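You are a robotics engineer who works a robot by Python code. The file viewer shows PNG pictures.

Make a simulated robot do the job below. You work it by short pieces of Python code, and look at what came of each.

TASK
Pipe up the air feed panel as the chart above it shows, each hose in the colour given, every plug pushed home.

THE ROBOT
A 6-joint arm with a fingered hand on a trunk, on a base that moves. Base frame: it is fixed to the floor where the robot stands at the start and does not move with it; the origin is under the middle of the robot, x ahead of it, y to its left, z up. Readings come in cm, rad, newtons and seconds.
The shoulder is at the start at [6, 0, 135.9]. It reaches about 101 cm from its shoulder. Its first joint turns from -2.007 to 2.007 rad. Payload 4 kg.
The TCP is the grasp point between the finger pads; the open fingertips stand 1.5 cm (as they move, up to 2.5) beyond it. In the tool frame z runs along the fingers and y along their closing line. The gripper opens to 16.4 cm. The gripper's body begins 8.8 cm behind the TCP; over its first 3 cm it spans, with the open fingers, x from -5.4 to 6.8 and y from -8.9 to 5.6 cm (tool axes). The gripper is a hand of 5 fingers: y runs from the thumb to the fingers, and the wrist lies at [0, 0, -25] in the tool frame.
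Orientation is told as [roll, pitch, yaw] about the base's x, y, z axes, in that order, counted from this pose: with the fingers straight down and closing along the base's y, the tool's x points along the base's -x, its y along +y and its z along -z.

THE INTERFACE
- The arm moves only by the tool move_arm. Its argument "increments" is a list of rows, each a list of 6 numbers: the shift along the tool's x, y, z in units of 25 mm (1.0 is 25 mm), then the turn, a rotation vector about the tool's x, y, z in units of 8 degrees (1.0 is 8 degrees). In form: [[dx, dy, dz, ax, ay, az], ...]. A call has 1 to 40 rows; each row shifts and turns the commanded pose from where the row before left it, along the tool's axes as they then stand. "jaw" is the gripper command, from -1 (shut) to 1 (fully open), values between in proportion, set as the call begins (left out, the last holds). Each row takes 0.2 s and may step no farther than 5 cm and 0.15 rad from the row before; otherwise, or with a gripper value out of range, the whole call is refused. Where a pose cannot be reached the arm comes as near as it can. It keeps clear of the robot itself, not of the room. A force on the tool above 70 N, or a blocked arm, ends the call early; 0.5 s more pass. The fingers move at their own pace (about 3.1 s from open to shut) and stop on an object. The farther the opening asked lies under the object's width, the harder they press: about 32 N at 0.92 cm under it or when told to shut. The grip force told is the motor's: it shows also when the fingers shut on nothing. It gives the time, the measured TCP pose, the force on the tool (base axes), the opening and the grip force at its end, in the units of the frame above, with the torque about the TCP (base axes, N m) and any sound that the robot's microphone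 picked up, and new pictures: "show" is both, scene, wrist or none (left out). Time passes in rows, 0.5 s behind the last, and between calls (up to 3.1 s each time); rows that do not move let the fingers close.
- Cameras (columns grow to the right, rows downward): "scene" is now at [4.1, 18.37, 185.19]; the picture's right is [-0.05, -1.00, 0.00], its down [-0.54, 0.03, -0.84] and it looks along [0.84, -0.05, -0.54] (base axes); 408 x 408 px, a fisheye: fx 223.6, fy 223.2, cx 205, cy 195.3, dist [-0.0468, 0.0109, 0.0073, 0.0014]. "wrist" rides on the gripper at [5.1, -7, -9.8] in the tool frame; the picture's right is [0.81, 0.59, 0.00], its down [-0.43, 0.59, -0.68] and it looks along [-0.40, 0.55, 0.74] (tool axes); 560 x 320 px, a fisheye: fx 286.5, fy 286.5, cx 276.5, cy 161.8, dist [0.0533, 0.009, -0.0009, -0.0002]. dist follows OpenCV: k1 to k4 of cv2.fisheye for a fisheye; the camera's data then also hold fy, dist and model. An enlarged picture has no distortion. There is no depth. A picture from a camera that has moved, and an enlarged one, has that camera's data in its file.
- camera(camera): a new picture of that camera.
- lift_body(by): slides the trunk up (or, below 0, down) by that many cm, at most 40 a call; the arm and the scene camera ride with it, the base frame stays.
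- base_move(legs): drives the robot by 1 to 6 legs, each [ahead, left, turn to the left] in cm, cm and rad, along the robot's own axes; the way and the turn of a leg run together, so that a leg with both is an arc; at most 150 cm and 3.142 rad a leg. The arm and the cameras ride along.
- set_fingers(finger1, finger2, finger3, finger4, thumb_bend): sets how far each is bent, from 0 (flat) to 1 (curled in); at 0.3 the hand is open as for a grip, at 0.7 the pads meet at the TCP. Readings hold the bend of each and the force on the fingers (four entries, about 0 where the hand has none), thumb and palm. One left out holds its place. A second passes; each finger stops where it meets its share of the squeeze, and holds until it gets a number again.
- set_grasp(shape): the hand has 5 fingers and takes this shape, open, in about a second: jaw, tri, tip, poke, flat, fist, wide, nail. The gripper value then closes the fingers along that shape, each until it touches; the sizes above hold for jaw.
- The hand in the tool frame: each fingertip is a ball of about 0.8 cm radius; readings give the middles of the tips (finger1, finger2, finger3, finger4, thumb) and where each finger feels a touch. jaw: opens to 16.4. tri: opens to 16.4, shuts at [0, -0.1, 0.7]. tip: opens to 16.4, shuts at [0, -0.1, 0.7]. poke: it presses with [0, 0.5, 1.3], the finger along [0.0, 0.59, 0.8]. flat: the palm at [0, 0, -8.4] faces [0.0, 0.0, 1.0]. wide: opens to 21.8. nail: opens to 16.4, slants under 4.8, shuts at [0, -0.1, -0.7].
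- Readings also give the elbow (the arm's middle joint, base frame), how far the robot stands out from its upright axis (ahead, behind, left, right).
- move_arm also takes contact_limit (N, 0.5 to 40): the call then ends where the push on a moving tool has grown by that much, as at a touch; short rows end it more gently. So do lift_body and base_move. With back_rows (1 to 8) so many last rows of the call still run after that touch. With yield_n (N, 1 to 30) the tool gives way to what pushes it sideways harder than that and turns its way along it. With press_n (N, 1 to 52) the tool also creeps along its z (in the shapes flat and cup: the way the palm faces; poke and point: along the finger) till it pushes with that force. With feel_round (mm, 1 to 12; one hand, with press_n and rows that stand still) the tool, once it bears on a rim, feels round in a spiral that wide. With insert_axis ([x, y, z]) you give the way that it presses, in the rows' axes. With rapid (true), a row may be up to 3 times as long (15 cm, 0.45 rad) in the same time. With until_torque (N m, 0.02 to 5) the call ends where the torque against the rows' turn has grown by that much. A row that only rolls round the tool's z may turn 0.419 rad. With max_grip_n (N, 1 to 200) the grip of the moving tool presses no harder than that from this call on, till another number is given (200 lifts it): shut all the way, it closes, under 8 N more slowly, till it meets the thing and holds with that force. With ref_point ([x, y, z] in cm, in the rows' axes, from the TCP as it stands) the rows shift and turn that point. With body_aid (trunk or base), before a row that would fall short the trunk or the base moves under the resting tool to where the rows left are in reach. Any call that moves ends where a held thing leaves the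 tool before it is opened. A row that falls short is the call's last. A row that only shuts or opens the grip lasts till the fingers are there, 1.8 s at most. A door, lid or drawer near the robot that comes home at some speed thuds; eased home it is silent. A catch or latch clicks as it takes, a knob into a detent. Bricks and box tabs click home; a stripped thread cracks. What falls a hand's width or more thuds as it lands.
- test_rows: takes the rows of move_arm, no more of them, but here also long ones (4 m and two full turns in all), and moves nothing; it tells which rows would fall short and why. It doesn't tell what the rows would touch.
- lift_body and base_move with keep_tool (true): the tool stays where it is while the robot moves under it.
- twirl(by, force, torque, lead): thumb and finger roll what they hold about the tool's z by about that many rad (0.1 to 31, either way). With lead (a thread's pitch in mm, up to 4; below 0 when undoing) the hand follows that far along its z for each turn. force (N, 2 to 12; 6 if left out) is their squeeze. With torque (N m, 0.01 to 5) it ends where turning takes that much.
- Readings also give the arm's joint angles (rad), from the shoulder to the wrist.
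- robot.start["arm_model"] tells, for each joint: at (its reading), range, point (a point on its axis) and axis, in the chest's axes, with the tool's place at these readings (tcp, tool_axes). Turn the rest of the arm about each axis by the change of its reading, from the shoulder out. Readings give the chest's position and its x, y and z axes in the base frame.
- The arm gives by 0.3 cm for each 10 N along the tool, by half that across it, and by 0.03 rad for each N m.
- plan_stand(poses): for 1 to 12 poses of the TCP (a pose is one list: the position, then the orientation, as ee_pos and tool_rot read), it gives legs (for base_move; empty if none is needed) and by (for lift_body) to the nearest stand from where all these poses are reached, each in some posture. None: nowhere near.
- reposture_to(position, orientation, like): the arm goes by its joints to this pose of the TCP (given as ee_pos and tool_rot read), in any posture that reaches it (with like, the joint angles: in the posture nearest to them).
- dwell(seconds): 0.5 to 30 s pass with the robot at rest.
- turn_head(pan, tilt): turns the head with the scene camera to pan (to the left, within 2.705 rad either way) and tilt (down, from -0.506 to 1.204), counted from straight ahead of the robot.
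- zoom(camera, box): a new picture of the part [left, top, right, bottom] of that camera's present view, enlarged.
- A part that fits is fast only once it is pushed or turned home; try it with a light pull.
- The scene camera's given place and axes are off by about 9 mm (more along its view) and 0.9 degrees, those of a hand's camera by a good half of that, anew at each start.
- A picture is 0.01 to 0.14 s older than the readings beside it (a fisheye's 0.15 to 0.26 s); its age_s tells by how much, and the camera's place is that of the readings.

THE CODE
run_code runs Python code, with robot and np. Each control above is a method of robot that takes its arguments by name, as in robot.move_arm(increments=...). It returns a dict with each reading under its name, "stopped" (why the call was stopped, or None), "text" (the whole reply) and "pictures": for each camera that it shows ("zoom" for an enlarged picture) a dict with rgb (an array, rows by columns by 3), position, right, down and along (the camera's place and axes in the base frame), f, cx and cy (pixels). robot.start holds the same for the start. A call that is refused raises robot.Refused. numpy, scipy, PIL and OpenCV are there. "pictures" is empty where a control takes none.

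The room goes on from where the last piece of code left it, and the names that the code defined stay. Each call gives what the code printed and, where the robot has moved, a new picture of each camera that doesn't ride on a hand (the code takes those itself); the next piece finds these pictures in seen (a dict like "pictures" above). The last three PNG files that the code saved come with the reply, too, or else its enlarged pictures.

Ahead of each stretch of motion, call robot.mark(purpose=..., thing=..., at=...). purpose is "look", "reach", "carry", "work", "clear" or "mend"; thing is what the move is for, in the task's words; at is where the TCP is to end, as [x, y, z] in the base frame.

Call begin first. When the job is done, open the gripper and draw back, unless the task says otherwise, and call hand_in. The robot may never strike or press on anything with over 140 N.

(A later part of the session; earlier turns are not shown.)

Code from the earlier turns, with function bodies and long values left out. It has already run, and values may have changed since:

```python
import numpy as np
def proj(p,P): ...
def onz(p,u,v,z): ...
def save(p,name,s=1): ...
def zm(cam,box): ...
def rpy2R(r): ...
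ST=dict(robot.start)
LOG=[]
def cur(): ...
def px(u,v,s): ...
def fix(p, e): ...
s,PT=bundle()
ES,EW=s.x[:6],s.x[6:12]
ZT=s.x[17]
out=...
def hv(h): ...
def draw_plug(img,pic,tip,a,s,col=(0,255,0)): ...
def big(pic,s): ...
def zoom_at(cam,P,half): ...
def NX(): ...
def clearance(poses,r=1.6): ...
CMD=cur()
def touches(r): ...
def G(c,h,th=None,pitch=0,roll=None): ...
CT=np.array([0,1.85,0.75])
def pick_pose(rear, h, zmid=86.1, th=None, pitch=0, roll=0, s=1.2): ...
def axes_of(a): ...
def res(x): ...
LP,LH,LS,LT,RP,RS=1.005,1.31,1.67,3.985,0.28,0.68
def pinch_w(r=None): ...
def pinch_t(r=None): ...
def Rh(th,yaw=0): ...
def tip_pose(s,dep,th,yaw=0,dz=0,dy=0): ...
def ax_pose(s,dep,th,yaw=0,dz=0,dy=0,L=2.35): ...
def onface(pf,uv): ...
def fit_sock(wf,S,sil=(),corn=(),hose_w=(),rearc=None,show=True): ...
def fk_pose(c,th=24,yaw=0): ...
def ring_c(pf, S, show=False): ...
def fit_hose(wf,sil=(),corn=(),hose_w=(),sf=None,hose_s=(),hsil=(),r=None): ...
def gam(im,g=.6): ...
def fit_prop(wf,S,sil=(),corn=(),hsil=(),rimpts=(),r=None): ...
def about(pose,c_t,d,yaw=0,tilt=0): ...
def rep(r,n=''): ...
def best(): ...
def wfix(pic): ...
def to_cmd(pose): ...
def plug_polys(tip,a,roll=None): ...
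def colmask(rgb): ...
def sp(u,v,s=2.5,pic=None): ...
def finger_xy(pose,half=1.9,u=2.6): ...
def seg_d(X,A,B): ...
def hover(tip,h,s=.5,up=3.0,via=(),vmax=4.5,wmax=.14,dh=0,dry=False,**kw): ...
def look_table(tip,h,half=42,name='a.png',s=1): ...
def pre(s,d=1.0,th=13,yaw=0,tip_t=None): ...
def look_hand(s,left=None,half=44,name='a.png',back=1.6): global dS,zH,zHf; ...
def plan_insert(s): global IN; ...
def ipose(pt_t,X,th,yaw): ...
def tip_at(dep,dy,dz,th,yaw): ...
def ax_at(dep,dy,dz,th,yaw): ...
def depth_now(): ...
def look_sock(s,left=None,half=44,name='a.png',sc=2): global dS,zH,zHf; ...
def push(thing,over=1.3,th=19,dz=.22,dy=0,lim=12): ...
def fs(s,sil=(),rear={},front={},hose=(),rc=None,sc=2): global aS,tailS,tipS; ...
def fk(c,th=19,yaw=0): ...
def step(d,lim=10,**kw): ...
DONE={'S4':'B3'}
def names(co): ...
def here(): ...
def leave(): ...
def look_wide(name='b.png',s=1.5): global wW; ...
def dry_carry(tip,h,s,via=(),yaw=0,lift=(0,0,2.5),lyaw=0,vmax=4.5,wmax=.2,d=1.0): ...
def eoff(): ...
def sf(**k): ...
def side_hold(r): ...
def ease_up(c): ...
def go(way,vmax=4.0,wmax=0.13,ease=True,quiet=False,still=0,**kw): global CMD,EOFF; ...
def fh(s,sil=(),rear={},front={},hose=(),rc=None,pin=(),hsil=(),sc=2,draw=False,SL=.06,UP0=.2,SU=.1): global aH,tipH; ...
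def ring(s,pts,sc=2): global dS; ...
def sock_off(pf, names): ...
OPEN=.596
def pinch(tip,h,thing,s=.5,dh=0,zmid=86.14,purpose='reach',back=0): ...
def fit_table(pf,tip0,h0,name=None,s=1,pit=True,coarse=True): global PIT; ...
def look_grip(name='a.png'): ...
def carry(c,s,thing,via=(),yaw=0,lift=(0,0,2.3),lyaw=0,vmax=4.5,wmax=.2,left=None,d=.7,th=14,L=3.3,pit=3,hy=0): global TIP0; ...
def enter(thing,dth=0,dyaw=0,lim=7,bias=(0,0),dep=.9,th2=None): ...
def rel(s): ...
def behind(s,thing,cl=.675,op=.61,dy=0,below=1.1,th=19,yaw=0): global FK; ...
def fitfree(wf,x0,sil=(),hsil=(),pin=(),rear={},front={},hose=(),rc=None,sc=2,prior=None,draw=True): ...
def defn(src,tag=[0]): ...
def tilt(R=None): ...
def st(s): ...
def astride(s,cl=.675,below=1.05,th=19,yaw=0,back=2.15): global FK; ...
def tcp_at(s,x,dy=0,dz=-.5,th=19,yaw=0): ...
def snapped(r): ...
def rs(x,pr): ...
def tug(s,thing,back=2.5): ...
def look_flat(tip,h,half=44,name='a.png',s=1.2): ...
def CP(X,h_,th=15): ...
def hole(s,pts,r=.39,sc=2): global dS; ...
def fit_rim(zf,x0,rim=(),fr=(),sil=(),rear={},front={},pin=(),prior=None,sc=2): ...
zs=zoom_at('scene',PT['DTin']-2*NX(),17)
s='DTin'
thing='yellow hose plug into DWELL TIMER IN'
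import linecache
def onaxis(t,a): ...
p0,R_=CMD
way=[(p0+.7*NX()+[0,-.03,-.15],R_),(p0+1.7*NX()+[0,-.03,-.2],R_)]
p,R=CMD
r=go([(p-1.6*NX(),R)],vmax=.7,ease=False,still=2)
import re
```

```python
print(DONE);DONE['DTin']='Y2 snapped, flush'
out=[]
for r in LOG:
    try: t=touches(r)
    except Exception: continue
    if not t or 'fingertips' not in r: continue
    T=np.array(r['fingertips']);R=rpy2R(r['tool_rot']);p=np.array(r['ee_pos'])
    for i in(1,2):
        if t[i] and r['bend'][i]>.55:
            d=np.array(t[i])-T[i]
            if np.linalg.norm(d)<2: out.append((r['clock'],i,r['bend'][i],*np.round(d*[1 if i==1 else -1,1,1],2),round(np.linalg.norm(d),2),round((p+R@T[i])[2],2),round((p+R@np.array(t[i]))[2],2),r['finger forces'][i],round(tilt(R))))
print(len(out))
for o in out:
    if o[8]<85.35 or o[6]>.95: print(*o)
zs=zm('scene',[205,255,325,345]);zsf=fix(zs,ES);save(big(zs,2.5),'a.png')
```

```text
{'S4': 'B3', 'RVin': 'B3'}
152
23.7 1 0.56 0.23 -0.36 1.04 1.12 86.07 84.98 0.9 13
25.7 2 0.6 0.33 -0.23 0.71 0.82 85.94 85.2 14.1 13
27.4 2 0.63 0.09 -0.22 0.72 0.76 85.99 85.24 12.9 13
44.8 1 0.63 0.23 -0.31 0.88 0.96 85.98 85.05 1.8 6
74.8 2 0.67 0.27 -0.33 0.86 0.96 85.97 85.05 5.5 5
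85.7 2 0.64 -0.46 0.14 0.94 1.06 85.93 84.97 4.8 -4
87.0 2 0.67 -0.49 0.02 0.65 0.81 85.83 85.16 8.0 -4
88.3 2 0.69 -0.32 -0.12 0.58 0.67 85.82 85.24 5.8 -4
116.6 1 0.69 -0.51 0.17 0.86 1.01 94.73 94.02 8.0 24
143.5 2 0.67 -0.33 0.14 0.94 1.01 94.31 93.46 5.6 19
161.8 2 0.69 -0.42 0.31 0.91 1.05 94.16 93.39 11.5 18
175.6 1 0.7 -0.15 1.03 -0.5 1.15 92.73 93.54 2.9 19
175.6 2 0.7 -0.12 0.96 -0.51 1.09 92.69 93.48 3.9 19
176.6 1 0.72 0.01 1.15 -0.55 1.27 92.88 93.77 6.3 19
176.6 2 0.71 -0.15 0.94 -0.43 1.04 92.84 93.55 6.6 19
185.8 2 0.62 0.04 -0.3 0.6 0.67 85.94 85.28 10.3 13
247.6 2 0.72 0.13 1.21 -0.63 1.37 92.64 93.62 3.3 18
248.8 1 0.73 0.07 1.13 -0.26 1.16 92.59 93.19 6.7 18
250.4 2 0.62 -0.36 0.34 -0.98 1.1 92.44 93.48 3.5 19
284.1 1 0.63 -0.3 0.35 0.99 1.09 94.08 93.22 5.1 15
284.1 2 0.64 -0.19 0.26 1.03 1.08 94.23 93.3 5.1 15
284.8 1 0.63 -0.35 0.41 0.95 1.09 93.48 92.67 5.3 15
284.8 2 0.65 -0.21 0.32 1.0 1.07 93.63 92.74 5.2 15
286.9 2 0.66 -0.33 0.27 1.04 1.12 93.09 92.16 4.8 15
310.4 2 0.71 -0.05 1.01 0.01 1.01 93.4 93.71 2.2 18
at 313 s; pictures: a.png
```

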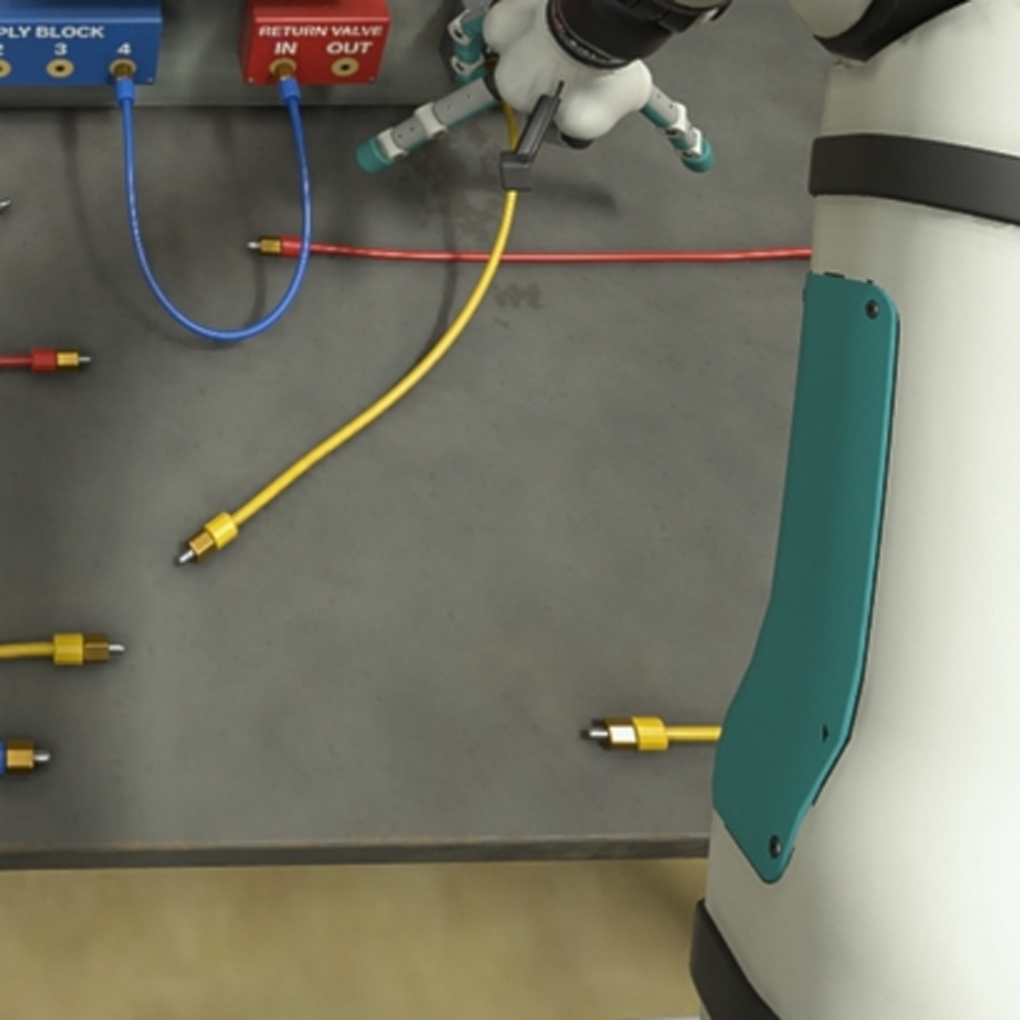

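```python
a=sp(177,565);b=sp(236,521);h=float(np.degrees(np.arctan2(*(a-b)[[1,0]])));tip=a;print(tip,h,np.linalg.norm(a-b))
for j in robot.start['arm_model']['joints'] if isinstance(robot.start['arm_model'],dict) and 'joints' in robot.start['arm_model'] else []: print(j['range'])
print(ST['joint angles'])
p,R=here()
via=[(p+[-.9,0,.6],R),(p+[-2.2,0,4.2],R),G([70,-10,97.5],60)]
hover(tip,h,s=-.1,up=2.2,via=via,dry=True,wmax=.148)
```

```text
[56.324  6.319 85.754] 120.11259654110357 4.4831418661023825
[0.387, 0.747, 0.0, 1.695, 0.309, 0.401, -0.625]
17 rows {'table': (2.3, 'f4', 16), 'panel': (4.91, 'f3', 0), 'blocks': (1.51, 'f3', 0), 'barrel': (7.26, 'body', 1)}
every row is in reach
fingertips at the last pose, as now bent (base frame): [[51.7, -7.8, 88.4], [56.6, 2.1, 88.5], [59.7, 4.4, 88.7], [71.0, 3.4, 88.4], [58.7, 2.4, 93.1]]
at 313 s; pictures: scene
```

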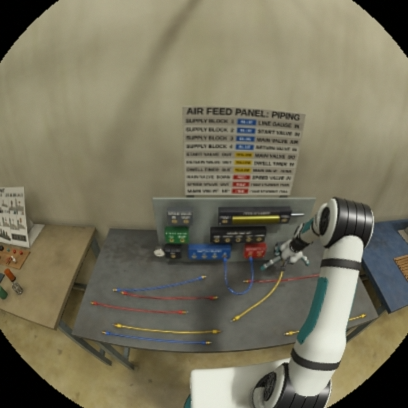

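```python
for uv,z in(((228,338),85.4),((228,338),87),((180,320),86),((180,320),88),((145,270),88),((145,270),90),((275,318),86),((275,318),88),((303,260),88),((303,260),90)):
    print(uv,np.round(onz(zsf,*px(*uv,2.5),z),1))
z2=zm('scene',[212,275,252,315]);save(big(z2,2.2),'a.png');z2f=fix(z2,ES)
z3=zm('scene',[215,305,245,335]);z3f=fix(z3,ES);t1,h1=fit_table(z3f,tip,h,'b.png',1.5,pit=False)
```

```text
(228, 338) [70.1  0.7 85.4]
(228, 338) [69.2  1.1 87. ]
(180, 320) [71.2  3.9 86. ]
(180, 320) [69.9  4.2 88. ]
(145, 270) [73.6  6.  88. ]
(145, 270) [72.3  6.4 90. ]
(275, 318) [71.1 -2.6 86. ]
(275, 318) [69.9 -2.1 88. ]
(303, 260) [74.  -4.9 88. ]
(303, 260) [72.7 -4.3 90. ]
   table plug [56.5   6.13 85.75] h 120.4 pitch 0.0 fill 0.96
at 313 s; pictures: a.png, b.png
```

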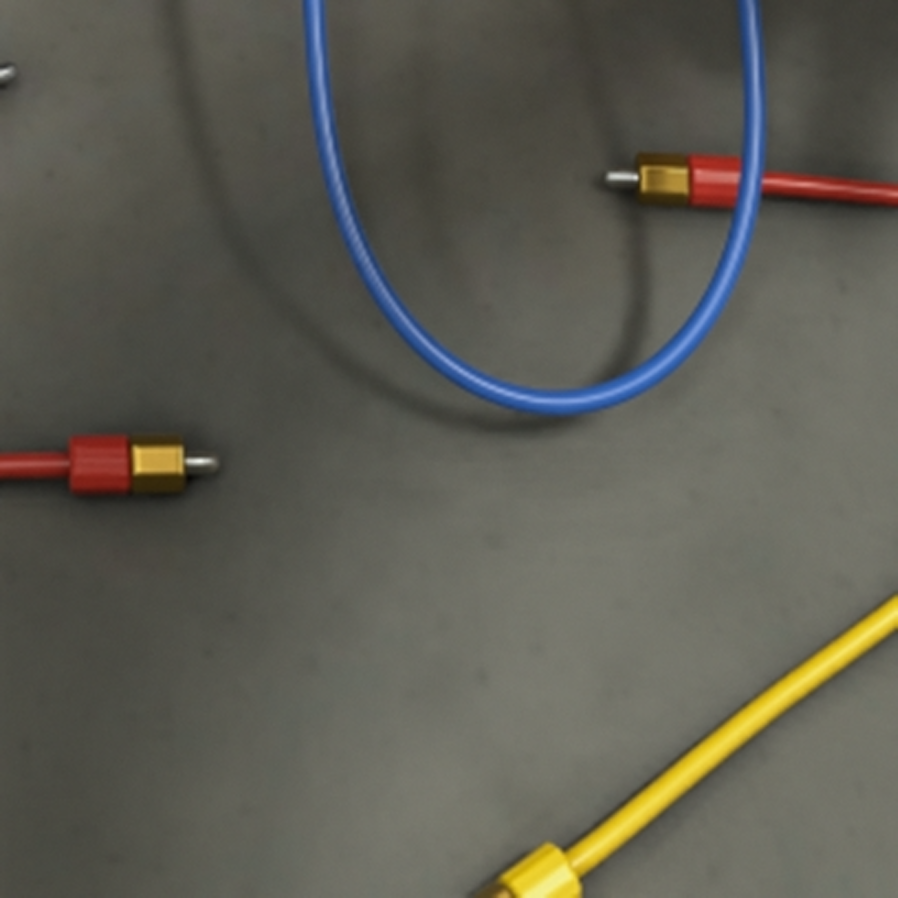

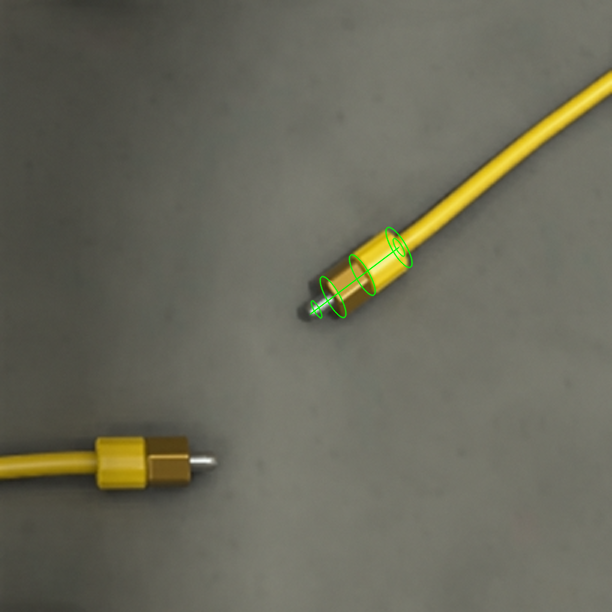

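```python
tip,h=t1,h1;thing='yellow hose, second plug for RETURN VALVE OUT'
p,R=here()
via=[(p+[-.9,0,.6],R),(p+[-2.2,0,4.2],R),G([70,-10,98.5],55),G([60,1,95],112)]
robot.mark(purpose='reach',thing=thing,at=[float(x) for x in pick_pose(tip-LT*hv(h),h,s=-.1)[0]])
r=hover(tip,h,s=-.1,up=2.2,via=via,wmax=.148,still=1)
tip,h=look_table(tip,h);tip,h=look_flat(np.r_[tip[:2],ZT],h)
```

```text
18 rows {'table': (2.3, 'f1', 17), 'panel': (4.9, 'f3', 0), 'blocks': (1.5, 'f3', 0), 'barrel': (7.22, 'body', 1)}
t 316.9 19 | stop:  | pos [59.53, 0.87, 88.52] err [-0.04 -0.08  0.2 ] F [0.1, -1.6, 0.2] ff [0.1, 0.0, 0.1, 0.1, 0.0] j6 0.606 []
   table plug [56.45  5.98 85.68] h 118.5 pitch -4.1 fill 0.99
   table plug [56.35  6.08 85.75] h 120.5 pitch 0.0 fill 0.98
at 317 s; pictures: scene, a.png
```

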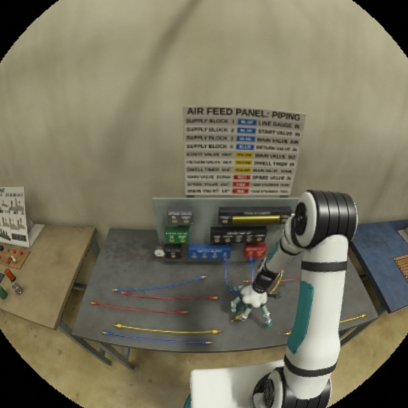

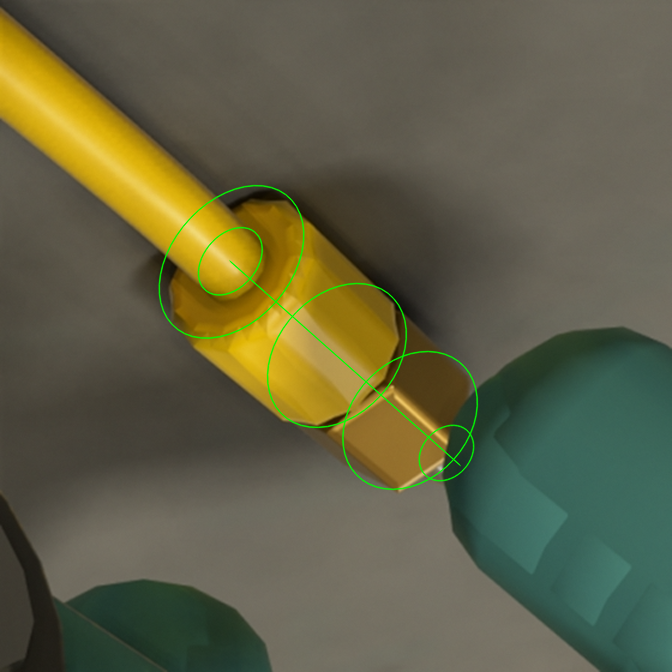

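```python
defn('''
def hpinch(tip,h,thing,s=-.1,dh=0,zmid=86.1,purpose='reach',cl=.71):
    pose=about(pick_pose(tip-LT*hv(h),h,zmid=zmid,s=s),CT,[0,0,0],dh)
    robot.mark(purpose=purpose,thing=thing,at=[float(x) for x in pose[0]])
    c=to_cmd(pose);way=[c] if np.linalg.norm((c[0]-CMD[0])[:2])<.9 else [(c[0]+[0,0,1.4],c[1]),c]
    r=go(way,vmax=1.5,ease=True)
    zb=.6*cur()[0][2]+.4*(CMD[0]+eoff())[2];dz=pose[0][2]-zb
    zf=fix(zoom_at('wrist',tip-2.3*hv(h),44),EW);zf['position']=zf['position']+[0,0,zb-cur()[0][2]]
    t1,h1=fit_table(zf,tip,h,'c.png',1,pit=False,coarse=False);p,R=cur()
    e=t1-(LT-s)*hv(h1)-(p+R@CT);e[2]=0;al=e@hv(h1);la=e@hv(h1+90);print('   off along %.2f lat %.2f dz %.2f'%(al,la,dz))
    if al>.35 or al<-.2 or abs(la)>.25 or dz>.25 or dz<-.15:
        c=(c[0]+.85*e+[0,0,dz*.8],c[1]);r=go([c],vmax=1,ease=False)
    r=sf(finger2=cl,finger3=cl);print('   tips',r['fingertips'][1:3],'touch',(touches(r) or [0]*3)[1:3],'pinch z %.2f'%pinch_w()[2])
    return c,t1,h1
''')
c,tip,h=hpinch(tip,h,thing)
zH=zoom_at('wrist',tip-3.0*hv(h),46);zHf=fix(zH,EW);im=gam(big(zH,2),.7);draw_plug(im,zHf,tip,hv(h),2);save(im,'a.png')
```

```text
t 317.9 3 | stop:  | pos [59.7, 0.94, 86.16] err [0.24 0.03 0.02] F [0.4, 1.2, 0.1] ff [0.0, 0.0, 0.0, 0.2, 0.1] j6 0.567 []
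   table plug [56.35  5.91 85.75] h 120.7 pitch 0.0 fill 0.98
   off along -0.09 lat 0.35 dz 0.09
t 318.4 1 | stop:  | pos [59.44, 0.78, 86.32] err [0.2  0.09 0.11] F [0.6, 1.1, -0.1] ff [0.0, 0.0, 0.0, 0.0, 0.1] j6 0.564 []
t 319.6 fingers | stop:  | pos [59.31, 0.87, 86.62] err [0.07 0.18 0.41] F [-0.9, 1.3, 9.3] ff [0.0, 8.7, 7.4, 0.0, 0.0] j6 0.576 []
   tips [[1.23, 1.34, 1.17], [-1.16, 1.36, 1.14]] touch [[0.88, 1.36, 1.45], [-0.67, 1.33, 1.29]] pinch z 85.92
at 320 s; pictures: scene, c.png, a.png
```

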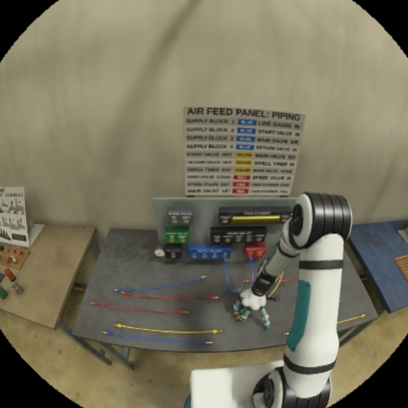

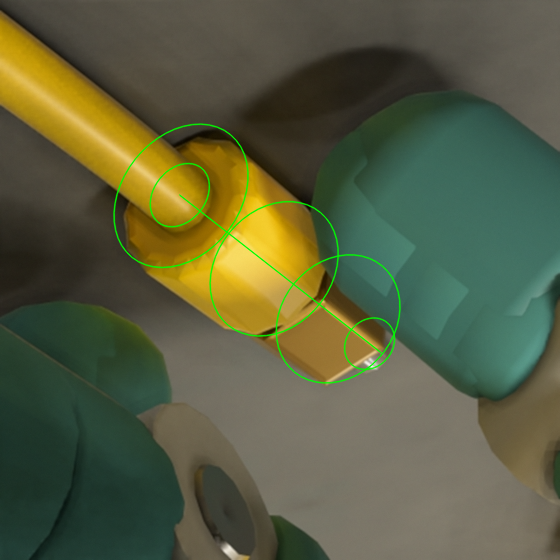

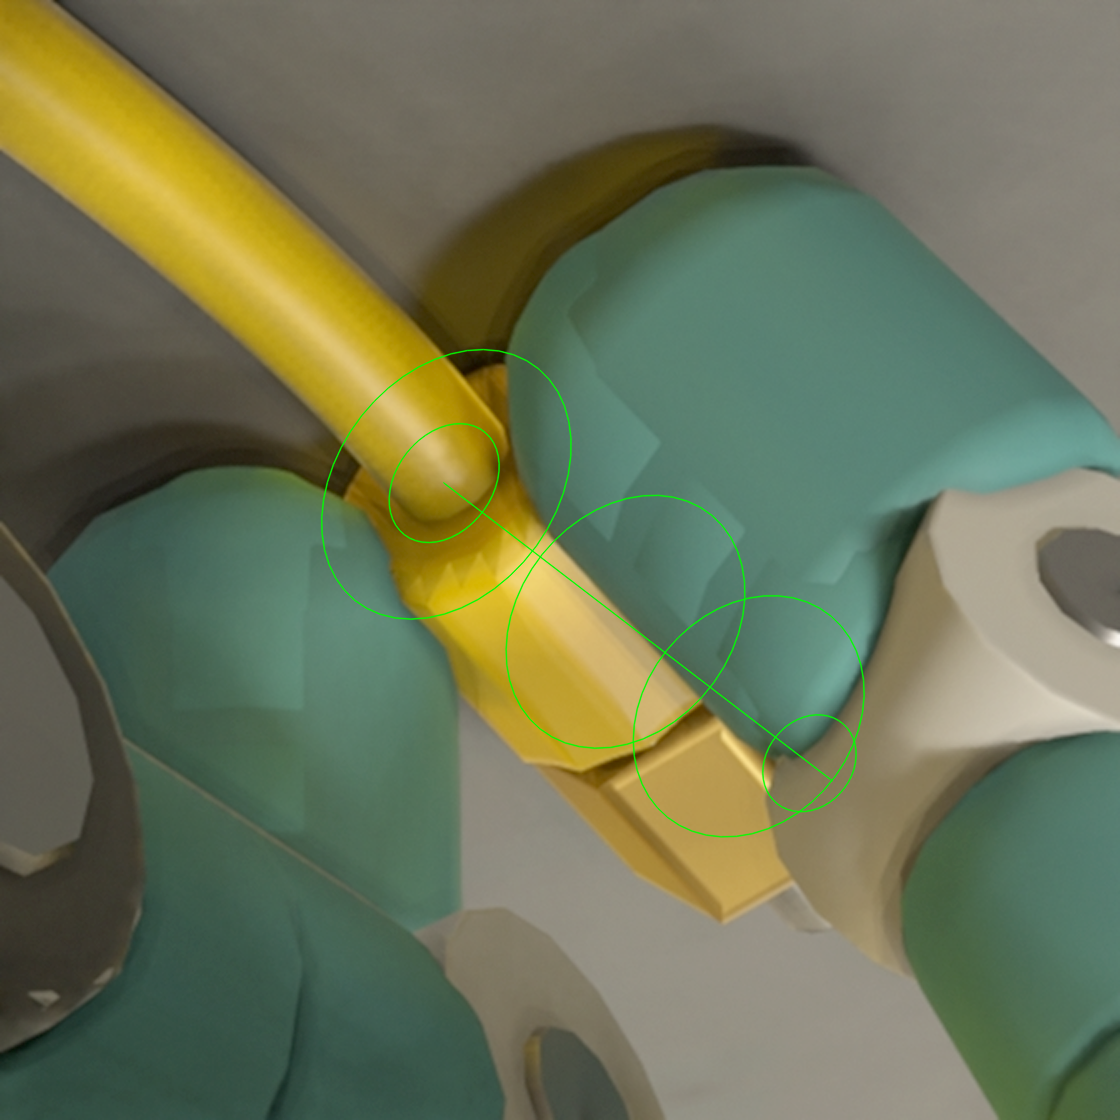

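```python
D=[]
for r in LOG:
    if 'fingertips' not in r or 'bend' not in r: continue
    for i in(1,2):
        if r['bend'][i]>.55 and r['finger forces'][i]<.25 and r['clock']>60:
            T=np.array(r['fingertips'][i]);D.append((r['bend'][i],abs(T[0]),T[1],T[2]))
D=np.array(D)
for b in np.unique(D[:,0]): m=D[D[:,0]==b];print(b,len(m),np.round(np.median(m[:,1:],0),2),np.round(m[:,3].min(),2),np.round(m[:,3].max(),2))
print(ST['bend'],LOG[-2]['fingertips'],LOG[-2]['bend'])
t2,h2=fit_table(zHf,tip,h,'b.png',1,pit=True,coarse=False)
print('rear rel pinch',(t2-LT*hv(h2)-pinch_w())@hv(h2))
```

```text
0.56 2 [1.97 2.68 1.09] 0.92 1.26
0.57 17 [2.   2.83 0.71] 0.68 0.89
0.58 3 [1.84 2.59 0.79] 0.71 0.84
0.59 54 [1.8  2.48 0.69] 0.56 0.81
0.6 28 [1.7  2.3  0.69] 0.57 0.79
0.61 10 [1.52 2.06 0.7 ] 0.54 0.82
0.62 20 [1.45 1.98 0.73] 0.5 0.96
0.63 5 [1.25 1.8  0.66] 0.52 0.71
0.64 4 [0.98 1.45 0.91] 0.56 1.2
0.65 4 [1.06 1.28 0.8 ] 0.72 0.99
0.66 12 [0.8  1.12 0.94] 0.61 1.12
0.67 19 [0.83 1.05 0.68] 0.55 1.01
0.68 19 [0.64 0.75 0.76] 0.62 0.9
0.69 13 [0.7  0.58 0.75] 0.66 0.9
0.7 13 [0.91 0.47 0.61] 0.39 0.72
0.71 5 [0.83 0.32 0.58] 0.41 0.65
0.72 2 [0.67 0.43 0.22] 0.22 0.22
0.77 1 [ 0.11  0.22 -1.05] -1.05 -1.05
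0.84 1 [ 0.59 -0.7  -2.01] -2.01 -2.01
0.88 1 [ 0.75 -1.02 -2.68] -2.68 -2.68
0.89 5 [ 0.76 -0.93 -2.84] -2.88 -2.71
1.0 1 [ 1.34 -1.78 -5.21] -5.21 -5.21
[0.01, 0.63, 0.63, 0.01, 1.0] [[11.2, -3.54, -1.1], [1.9, 2.56, 0.7], [-1.86, 2.54, 0.71], [-11.22, -3.56, -1.0], [0.05, 2.9, -4.05]] [0.01, 0.59, 0.59, 0.01, 1.0]
   table plug [56.53  6.82 85.75] h 112.5 pitch -0.2 fill 0.97
rear rel pinch 0.9617544393045434
at 320 s; pictures: b.png
```

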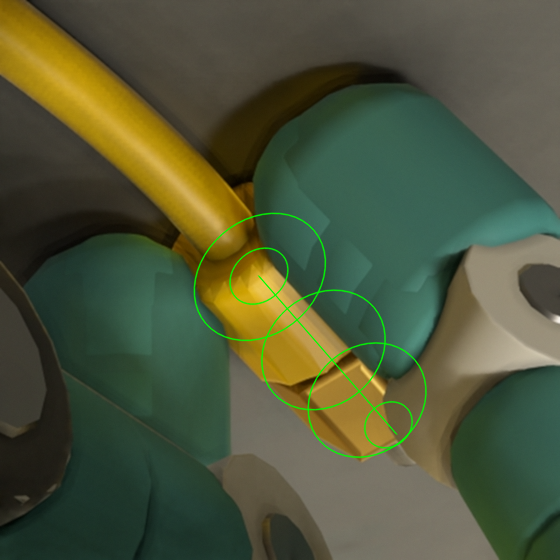

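```python
robot.mark(purpose='mend',thing=thing,at=[float(x) for x in CMD[0]-.5*hv(h)])
r=sf(finger2=OPEN,finger3=OPEN)
tip,h=look_flat(np.r_[tip[:2],ZT],h,name='b.png')
c,tip,h=hpinch(tip,h,thing,s=-.6,zmid=86.1,purpose='mend')
zH=zoom_at('wrist',tip-3.0*hv(h),46);zHf=fix(zH,EW);im=gam(big(zH,2),.7);draw_plug(im,zHf,tip,hv(h),2);save(im,'a.png')
```

```text
t 320.9 fingers | stop:  | pos [59.46, 0.85, 86.17] err [ 0.22  0.16 -0.04] F [0.6, -1.3, 0.3] ff [0.1, 0.0, 0.0, 0.1, 0.0] j6 0.565 []
   table plug [56.45  6.02 85.75] h 117.7 pitch 0.0 fill 0.99
t 321.6 2 | stop:  | pos [59.46, 0.22, 86.24] err [0.1  0.06 0.03] F [-0.4, -0.3, 0.2] ff [0.0, 0.1, 0.0, 0.0, 0.0] j6 0.562 []
   table plug [56.51  5.63 85.75] h 117.6 pitch 0.0 fill 0.98
   off along -0.41 lat 0.10 dz 0.04
t 322.3 1 | stop:  | pos [59.6, -0.14, 86.36] err [0.16 0.05 0.12] F [0.2, 0.0, 0.3] ff [0.0, 0.1, 0.0, 0.0, 0.0] j6 0.565 []
t 323.4 fingers | stop:  | pos [59.46, -0.08, 86.58] err [0.02 0.11 0.34] F [0.0, 1.9, 3.5] ff [0.0, 0.0, 3.5, 0.0, 0.1] j6 0.571 []
   tips [[0.9, 0.81, 0.8], [-0.77, 0.85, 0.93]] touch [None, [-1.27, 0.43, 1.86]] pinch z 86.01
at 323 s; pictures: scene, b.png, c.png, a.png
```

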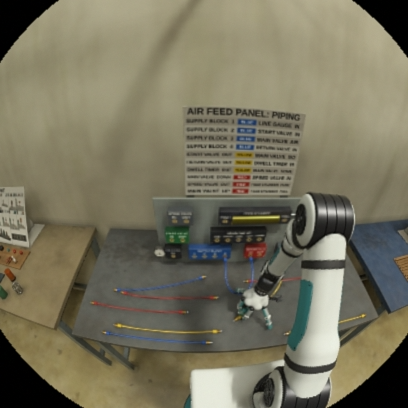

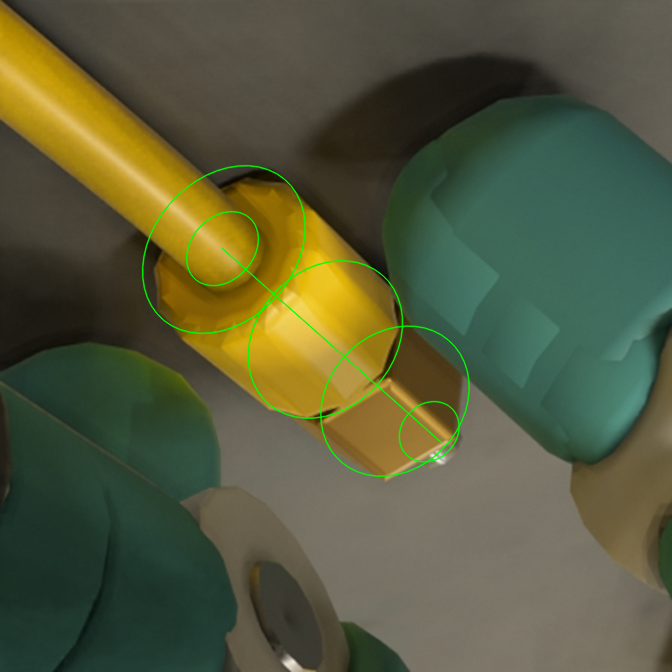

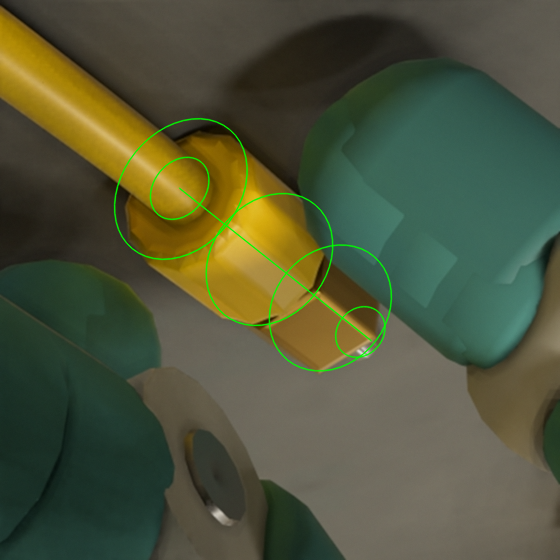

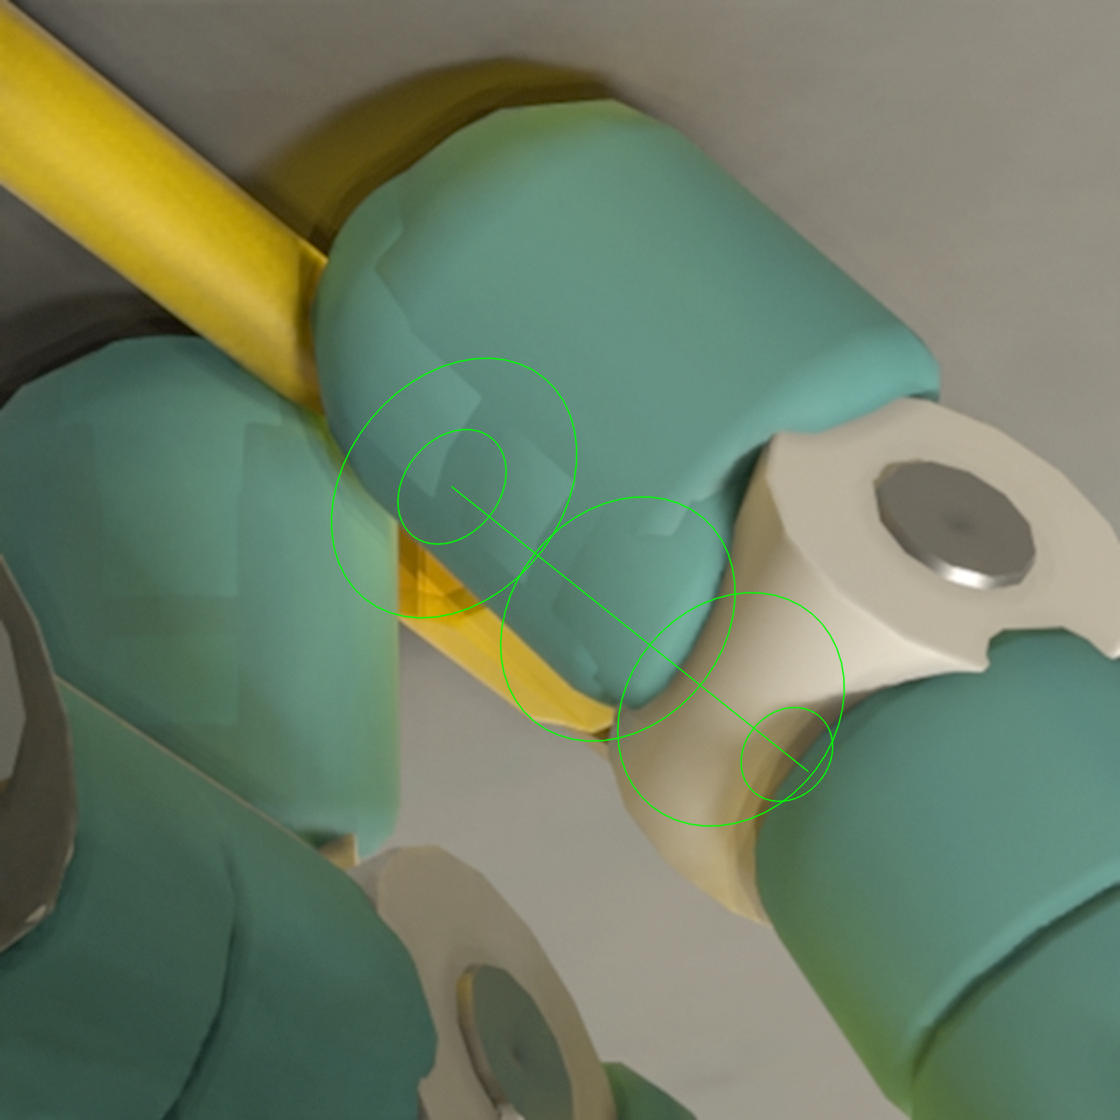

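```python
s='RVout'
robot.mark(purpose='carry',thing=thing,at=[float(x) for x in PT[s]-6*NX()])
r=go([(CMD[0]+[0,0,2.2],CMD[1])],vmax=1.1,ease=False,still=1);print('   tips',r['fingertips'][1:3],'touch',(touches(r) or [0]*3)[1:3],'pinch z %.2f'%pinch_w()[2])
zH=zoom_at('wrist',pinch_w()+2.2*hv(h),46);zHf=fix(zH,EW);im=gam(big(zH,2),.7);save(im,'a.png')
zs=zoom_at('scene',pinch_w()+2.2*hv(h),17);save(big(zs,2),'b.png')
```

```text
t 324.6 4 | stop:  | pos [59.65, -0.19, 88.38] err [ 0.21 -0.   -0.06] F [0.2, 0.2, 0.0] ff [0.1, 0.0, 0.1, 0.0, 0.1] j6 0.604 []
   tips [[0.96, 0.56, 0.74], [-0.57, 0.52, 0.71]] touch [0, 0] pinch z 87.85
at 325 s; pictures: scene, a.png, b.png
```

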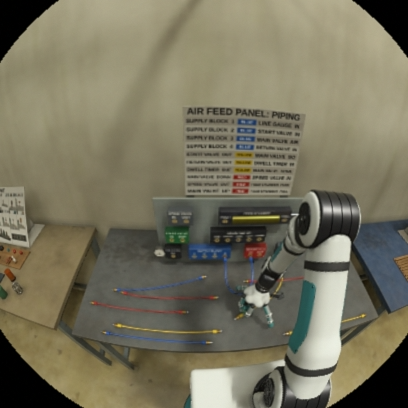

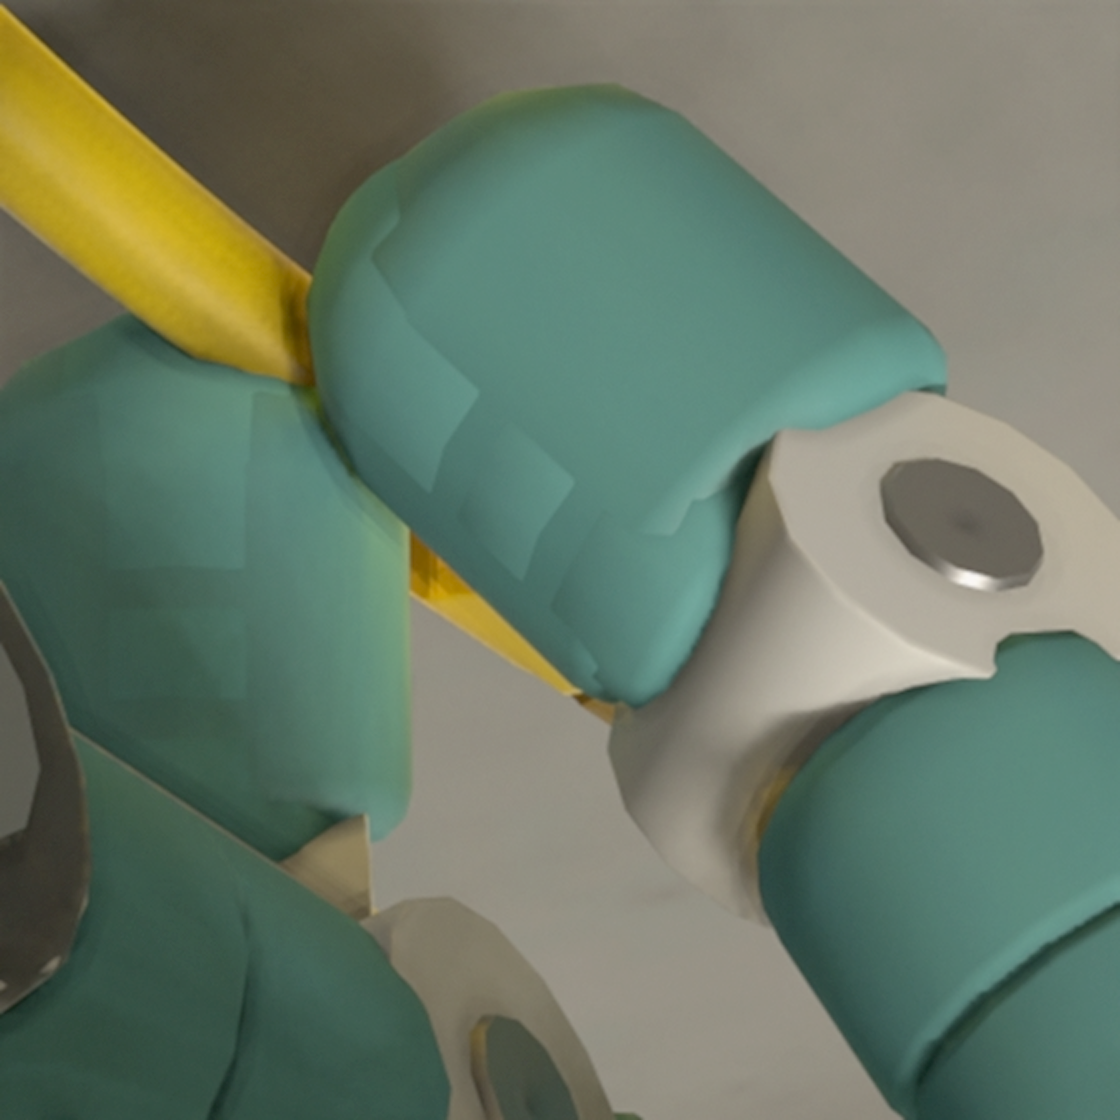

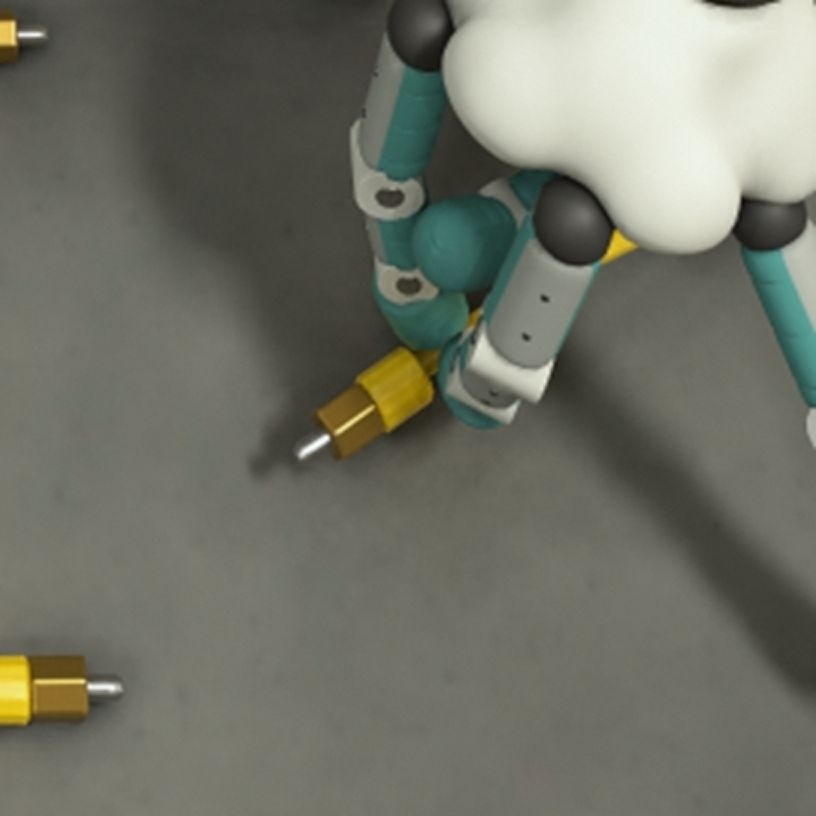

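```python
zsf_=fix(zs,ES);mid=pinch_w();p,R=cur()
defn('''
def fit2(views,x0,prior=None,draw=True):
    A48=np.linspace(0,2*np.pi,49)
    def rs(x):
        tip=x[:3];a=dirv(x[3],x[4]);out=[]
        for vi,v in enumerate(views):
            zf=v['pic'];sc=v.get('sc',2);pxcm=zf['f']/np.linalg.norm(zf['position']-tip);sg=v.get('sg',.025);off=x[8:10]*pxcm if v.get('shift') else 0
            Q=lambda k:P2(v[k],sc)+off
            if 'rim' in v: out.append(polyd(proj(zf,ringp(tip,a,LT-.1,.68,A48)),Q('rim'))/pxcm/sg)
            if 'fr' in v: out.append(polyd(proj(zf,ringp(tip,a,LP+LH+.1,.68,A48)),Q('fr'))/pxcm/sg)
            if 'sil' in v: out.append(hull_d(proj(zf,plug_polys(tip,a,x[5])[0]),Q('sil'))/pxcm/sg/.8)
            if 'hsil' in v: out.append(hull_d(proj(zf,plug_polys(tip,a,x[5])[1]),Q('hsil'))/pxcm/sg)
            if 'pin' in v: out.append(hull_d(proj(zf,pinV(tip,a)),Q('pin'))/pxcm/sg)
            if 'hose' in v: out.append(polyd(proj(zf,hoseC(tip,a,np.r_[x[6:8],0,0])),Q('hose'))/pxcm/sg/2)
            for d,k_ in((LP+LH,'rear'),(LP,'front')):
                for k,uv in v.get(k_,{}).items(): out.append((proj(zf,ringp(tip,a,d,RS,x[5]+k*np.pi/3))[0]-P2(uv,sc)-off)/pxcm/sg)
        out.append(x[6:8]/.1);out.append(x[8:10]/.15)
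        if prior: out.append(prior(tip,a))
        return np.concatenate([np.ravel(o) for o in out])
    b=min([least_squares(rs,np.r_[x0,ro,0,0,0,0],loss='soft_l1') for ro in(.5,.9,1.3)],key=lambda o:o.cost);x=b.x;t_=x[:3];a_=dirv(x[3],x[4])
    sd=np.sqrt(np.diag(np.linalg.inv(b.jac.T@b.jac+1e-4*np.eye(len(x)))));e=pinch_w()-t_;l,u=axes_of(a_)
    y=cur()[1]@frame_t(AL,13)[:,0]
    print('tip',np.round(t_,2),'head %.1f (in hand %.1f) pitch %.1f'%(x[3]-np.degrees(YAW),x[3]-np.degrees(np.arctan2(y[1],y[0])),x[4]),'L %.2f lat %.2f up %.2f'%(-e@a_,e@l,e@u),'rms %.2f'%np.sqrt(np.mean(b.fun**2)),'sd',np.round(sd[:5],2),'curv',np.round(x[6:8],2),'shift',np.round(x[8:],2))
    if draw:
        for v,nm in zip(views,('b.png','c.png')): im=gam(big(v['pic'],1.3),.7);draw_plug(im,v['pic'],t_,a_,1.3);save(im,nm)
    return t_,a_
''')
V=[dict(pic=zHf,sil=[(420,603),(490,647),(560,688)],rim=[(425,598),(445,598)],fr=[(575,695)],hose=[(20,128),(120,212),(220,295)]),
   dict(pic=zsf_,sg=.05,shift=True,pin=[(296,458),(312,440),(322,452)],sil=[(380,360),(358,378),(400,348),(422,362),(433,395),(410,418),(390,431)],hsil=[(335,398),(316,415),(340,459),(365,445)])]
t_,a_=fit2(V,np.r_[mid+5.3*hv(h)-[0,0,.6],h,-3],prior=lambda t,a:[((mid-t)@axes_of(a)[0])/.12])
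```

```text
tip [56.47  4.99 87.46] head 121.3 (in hand 1.8) pitch -2.9 L 5.35 lat -0.01 up 0.11 rms 1.06 sd [0.08 0.11 0.13 1.06 1.73] curv [0.01 0.  ] shift [-0.04 -0.07]
at 325 s; pictures: b.png, c.png
```

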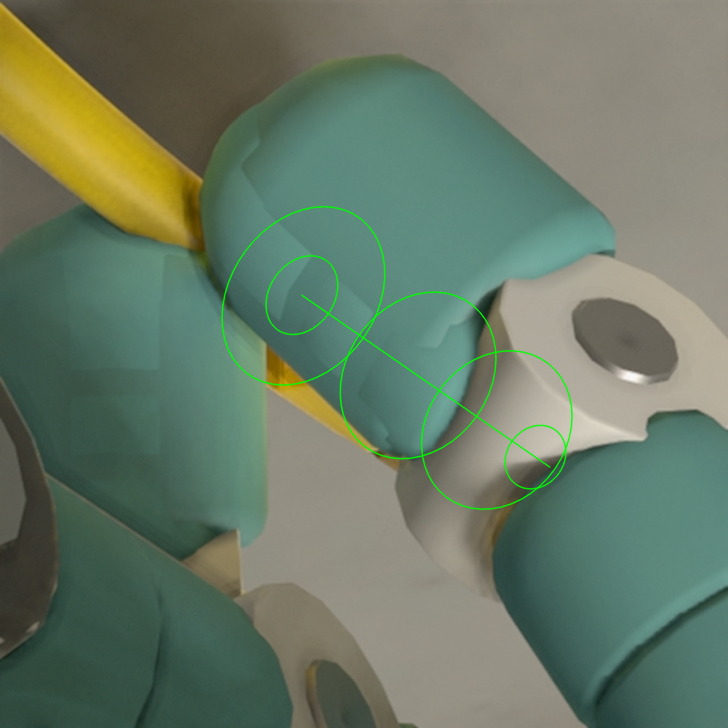

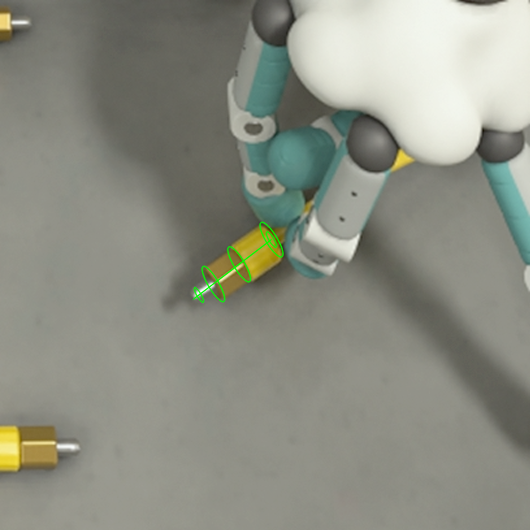

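```python
defn('''
def hcarry(s,thing,via=(),yaw=0,th=17,d=1.0,L=5.35,pit=4,hy=0,left=None,vmax=3.6,wmax=.14,start=None,dry=False):
    global TIP0
    ar=np.radians(TH-pit);TIP0=np.array([0,.5,.8])+L*np.array([np.sin(np.radians(hy)),np.cos(ar),np.sin(ar)])
    pe=pre(s,d,th,yaw);pe=(pe[0]-[.1,0,0],pe[1]);c=start or CMD
    ps=path2(list(via)+[(pe[0]-2.0*NX()+[0,0,.4],pe[1]),pe],c,vmax,wmax,vz=2.0)
    if dry:
        print(len(ps),'rows',clearance(ps,(1.0,11.7)));print(robot.test_rows(increments=rows_from(([c] if start else [])+ps,CMD))['text'].split('fingertips')[0].strip());return
    robot.mark(purpose='carry',thing=thing,at=[float(x) for x in pe[0]])
    r=run(ps,2);st(s);hlook(s,left);return r
def hlook(s,left=None,half=46):
    global zH,zHf,dS
    zH=zoom_at('wrist',pinch_w()+2.3*NX(),half);zHf=fix(zH,EW)
    z3=zoom_at('wrist',PT[s]+[0,2.3 if left else 0,0],75 if left else 40);dS,n=sock_off(fix(z3,EW),[s]+([left] if left else []))
    save(gam(big(zH,2),.7),'a.png')
''')
via=[about(CMD,CT,[-.5,-.3,5],-4),G([65.5,-2,96.8],65),G([73.5,-7.5,95.5],18)]
hcarry(s,thing,via,dry=True)
r=hcarry(s,thing,via)
```

```text
19 rows {'table': (3.34, 'f2', 0), 'panel': (7.48, 'f2', 18), 'blocks': (4.08, 'f2', 18), 'barrel': (7.25, 'wrist', 18)}
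every row is in reach
t 329.3 21 | stop:  | pos [78.74, -9.71, 94.14] err [0.14 0.15 0.16] F [0.0, 0.6, -0.5] ff [0.0, 0.0, 0.0, 0.0, 0.0] j6 0.344 []
   tips [[1.02, 0.46, 0.79], [-0.66, 0.65, 0.83]] touch [0, 0] bend [0.69, 0.69] rel [-6.24  0.38 -0.28] tcp -7.02 th 16.8
   ring off [0.111 0.046] pts 23 / 24
at 329 s; pictures: scene, a.png
```

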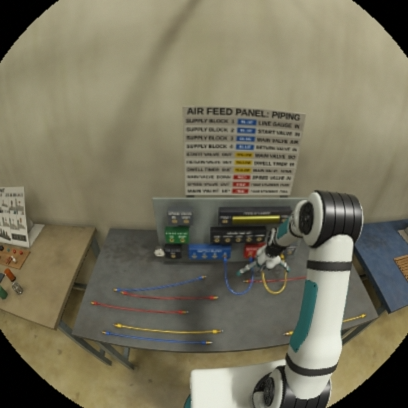

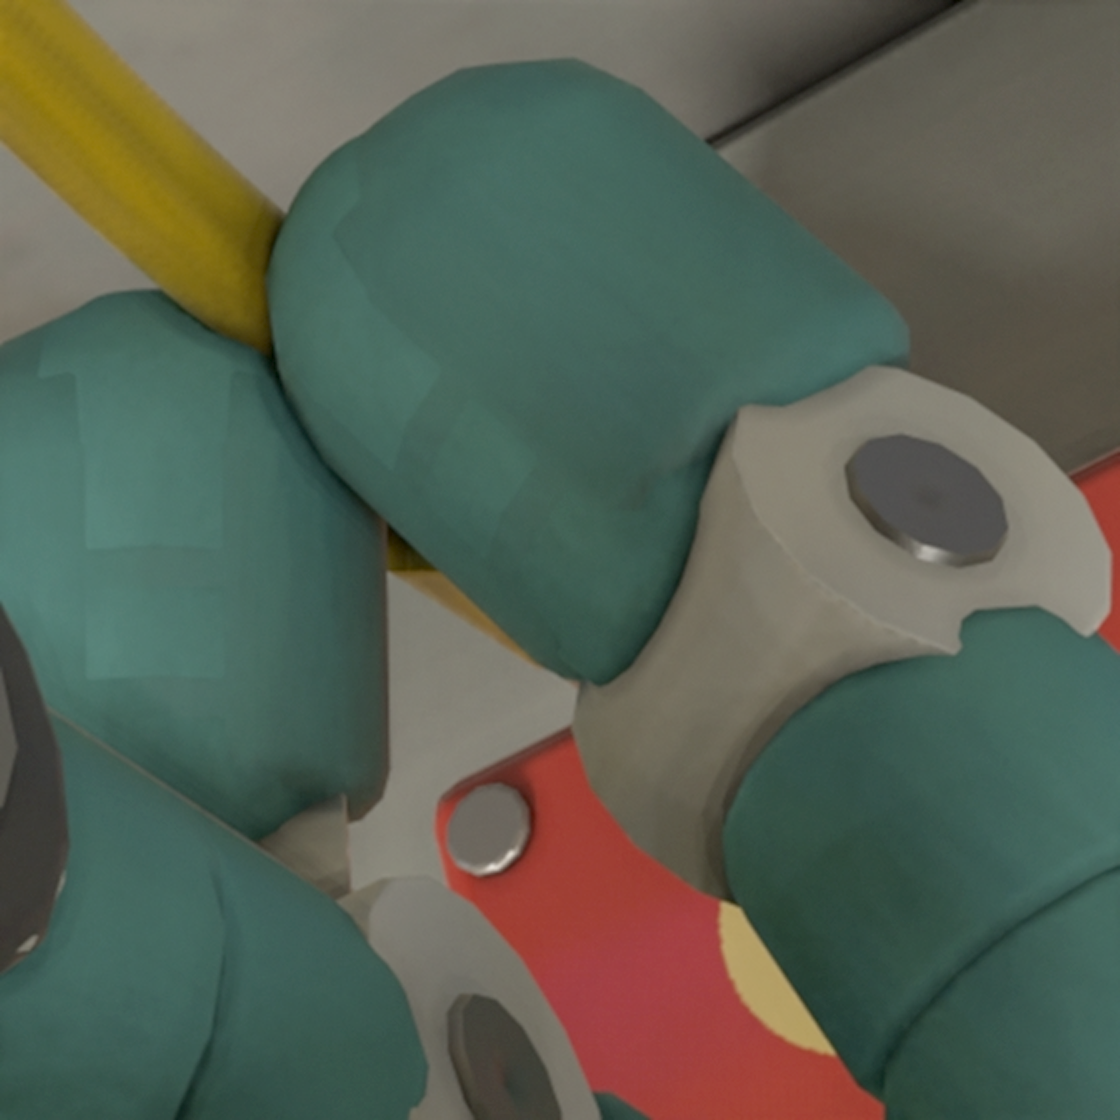

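```python
zs=zoom_at('scene',PT[s]-3*NX(),15);zsf_=fix(zs,ES);save(gam(big(zs,2.5),.7),'a.png');print(proj(zsf_,np.array([PT[s],PT['RVin'],pinch_w()]))*2.5)
look_wide('b.png',2)
```

```text
[[468.674 402.449]
 [292.625 403.189]
 [513.123 607.61 ]]
at 329 s; pictures: a.png, b.png
```

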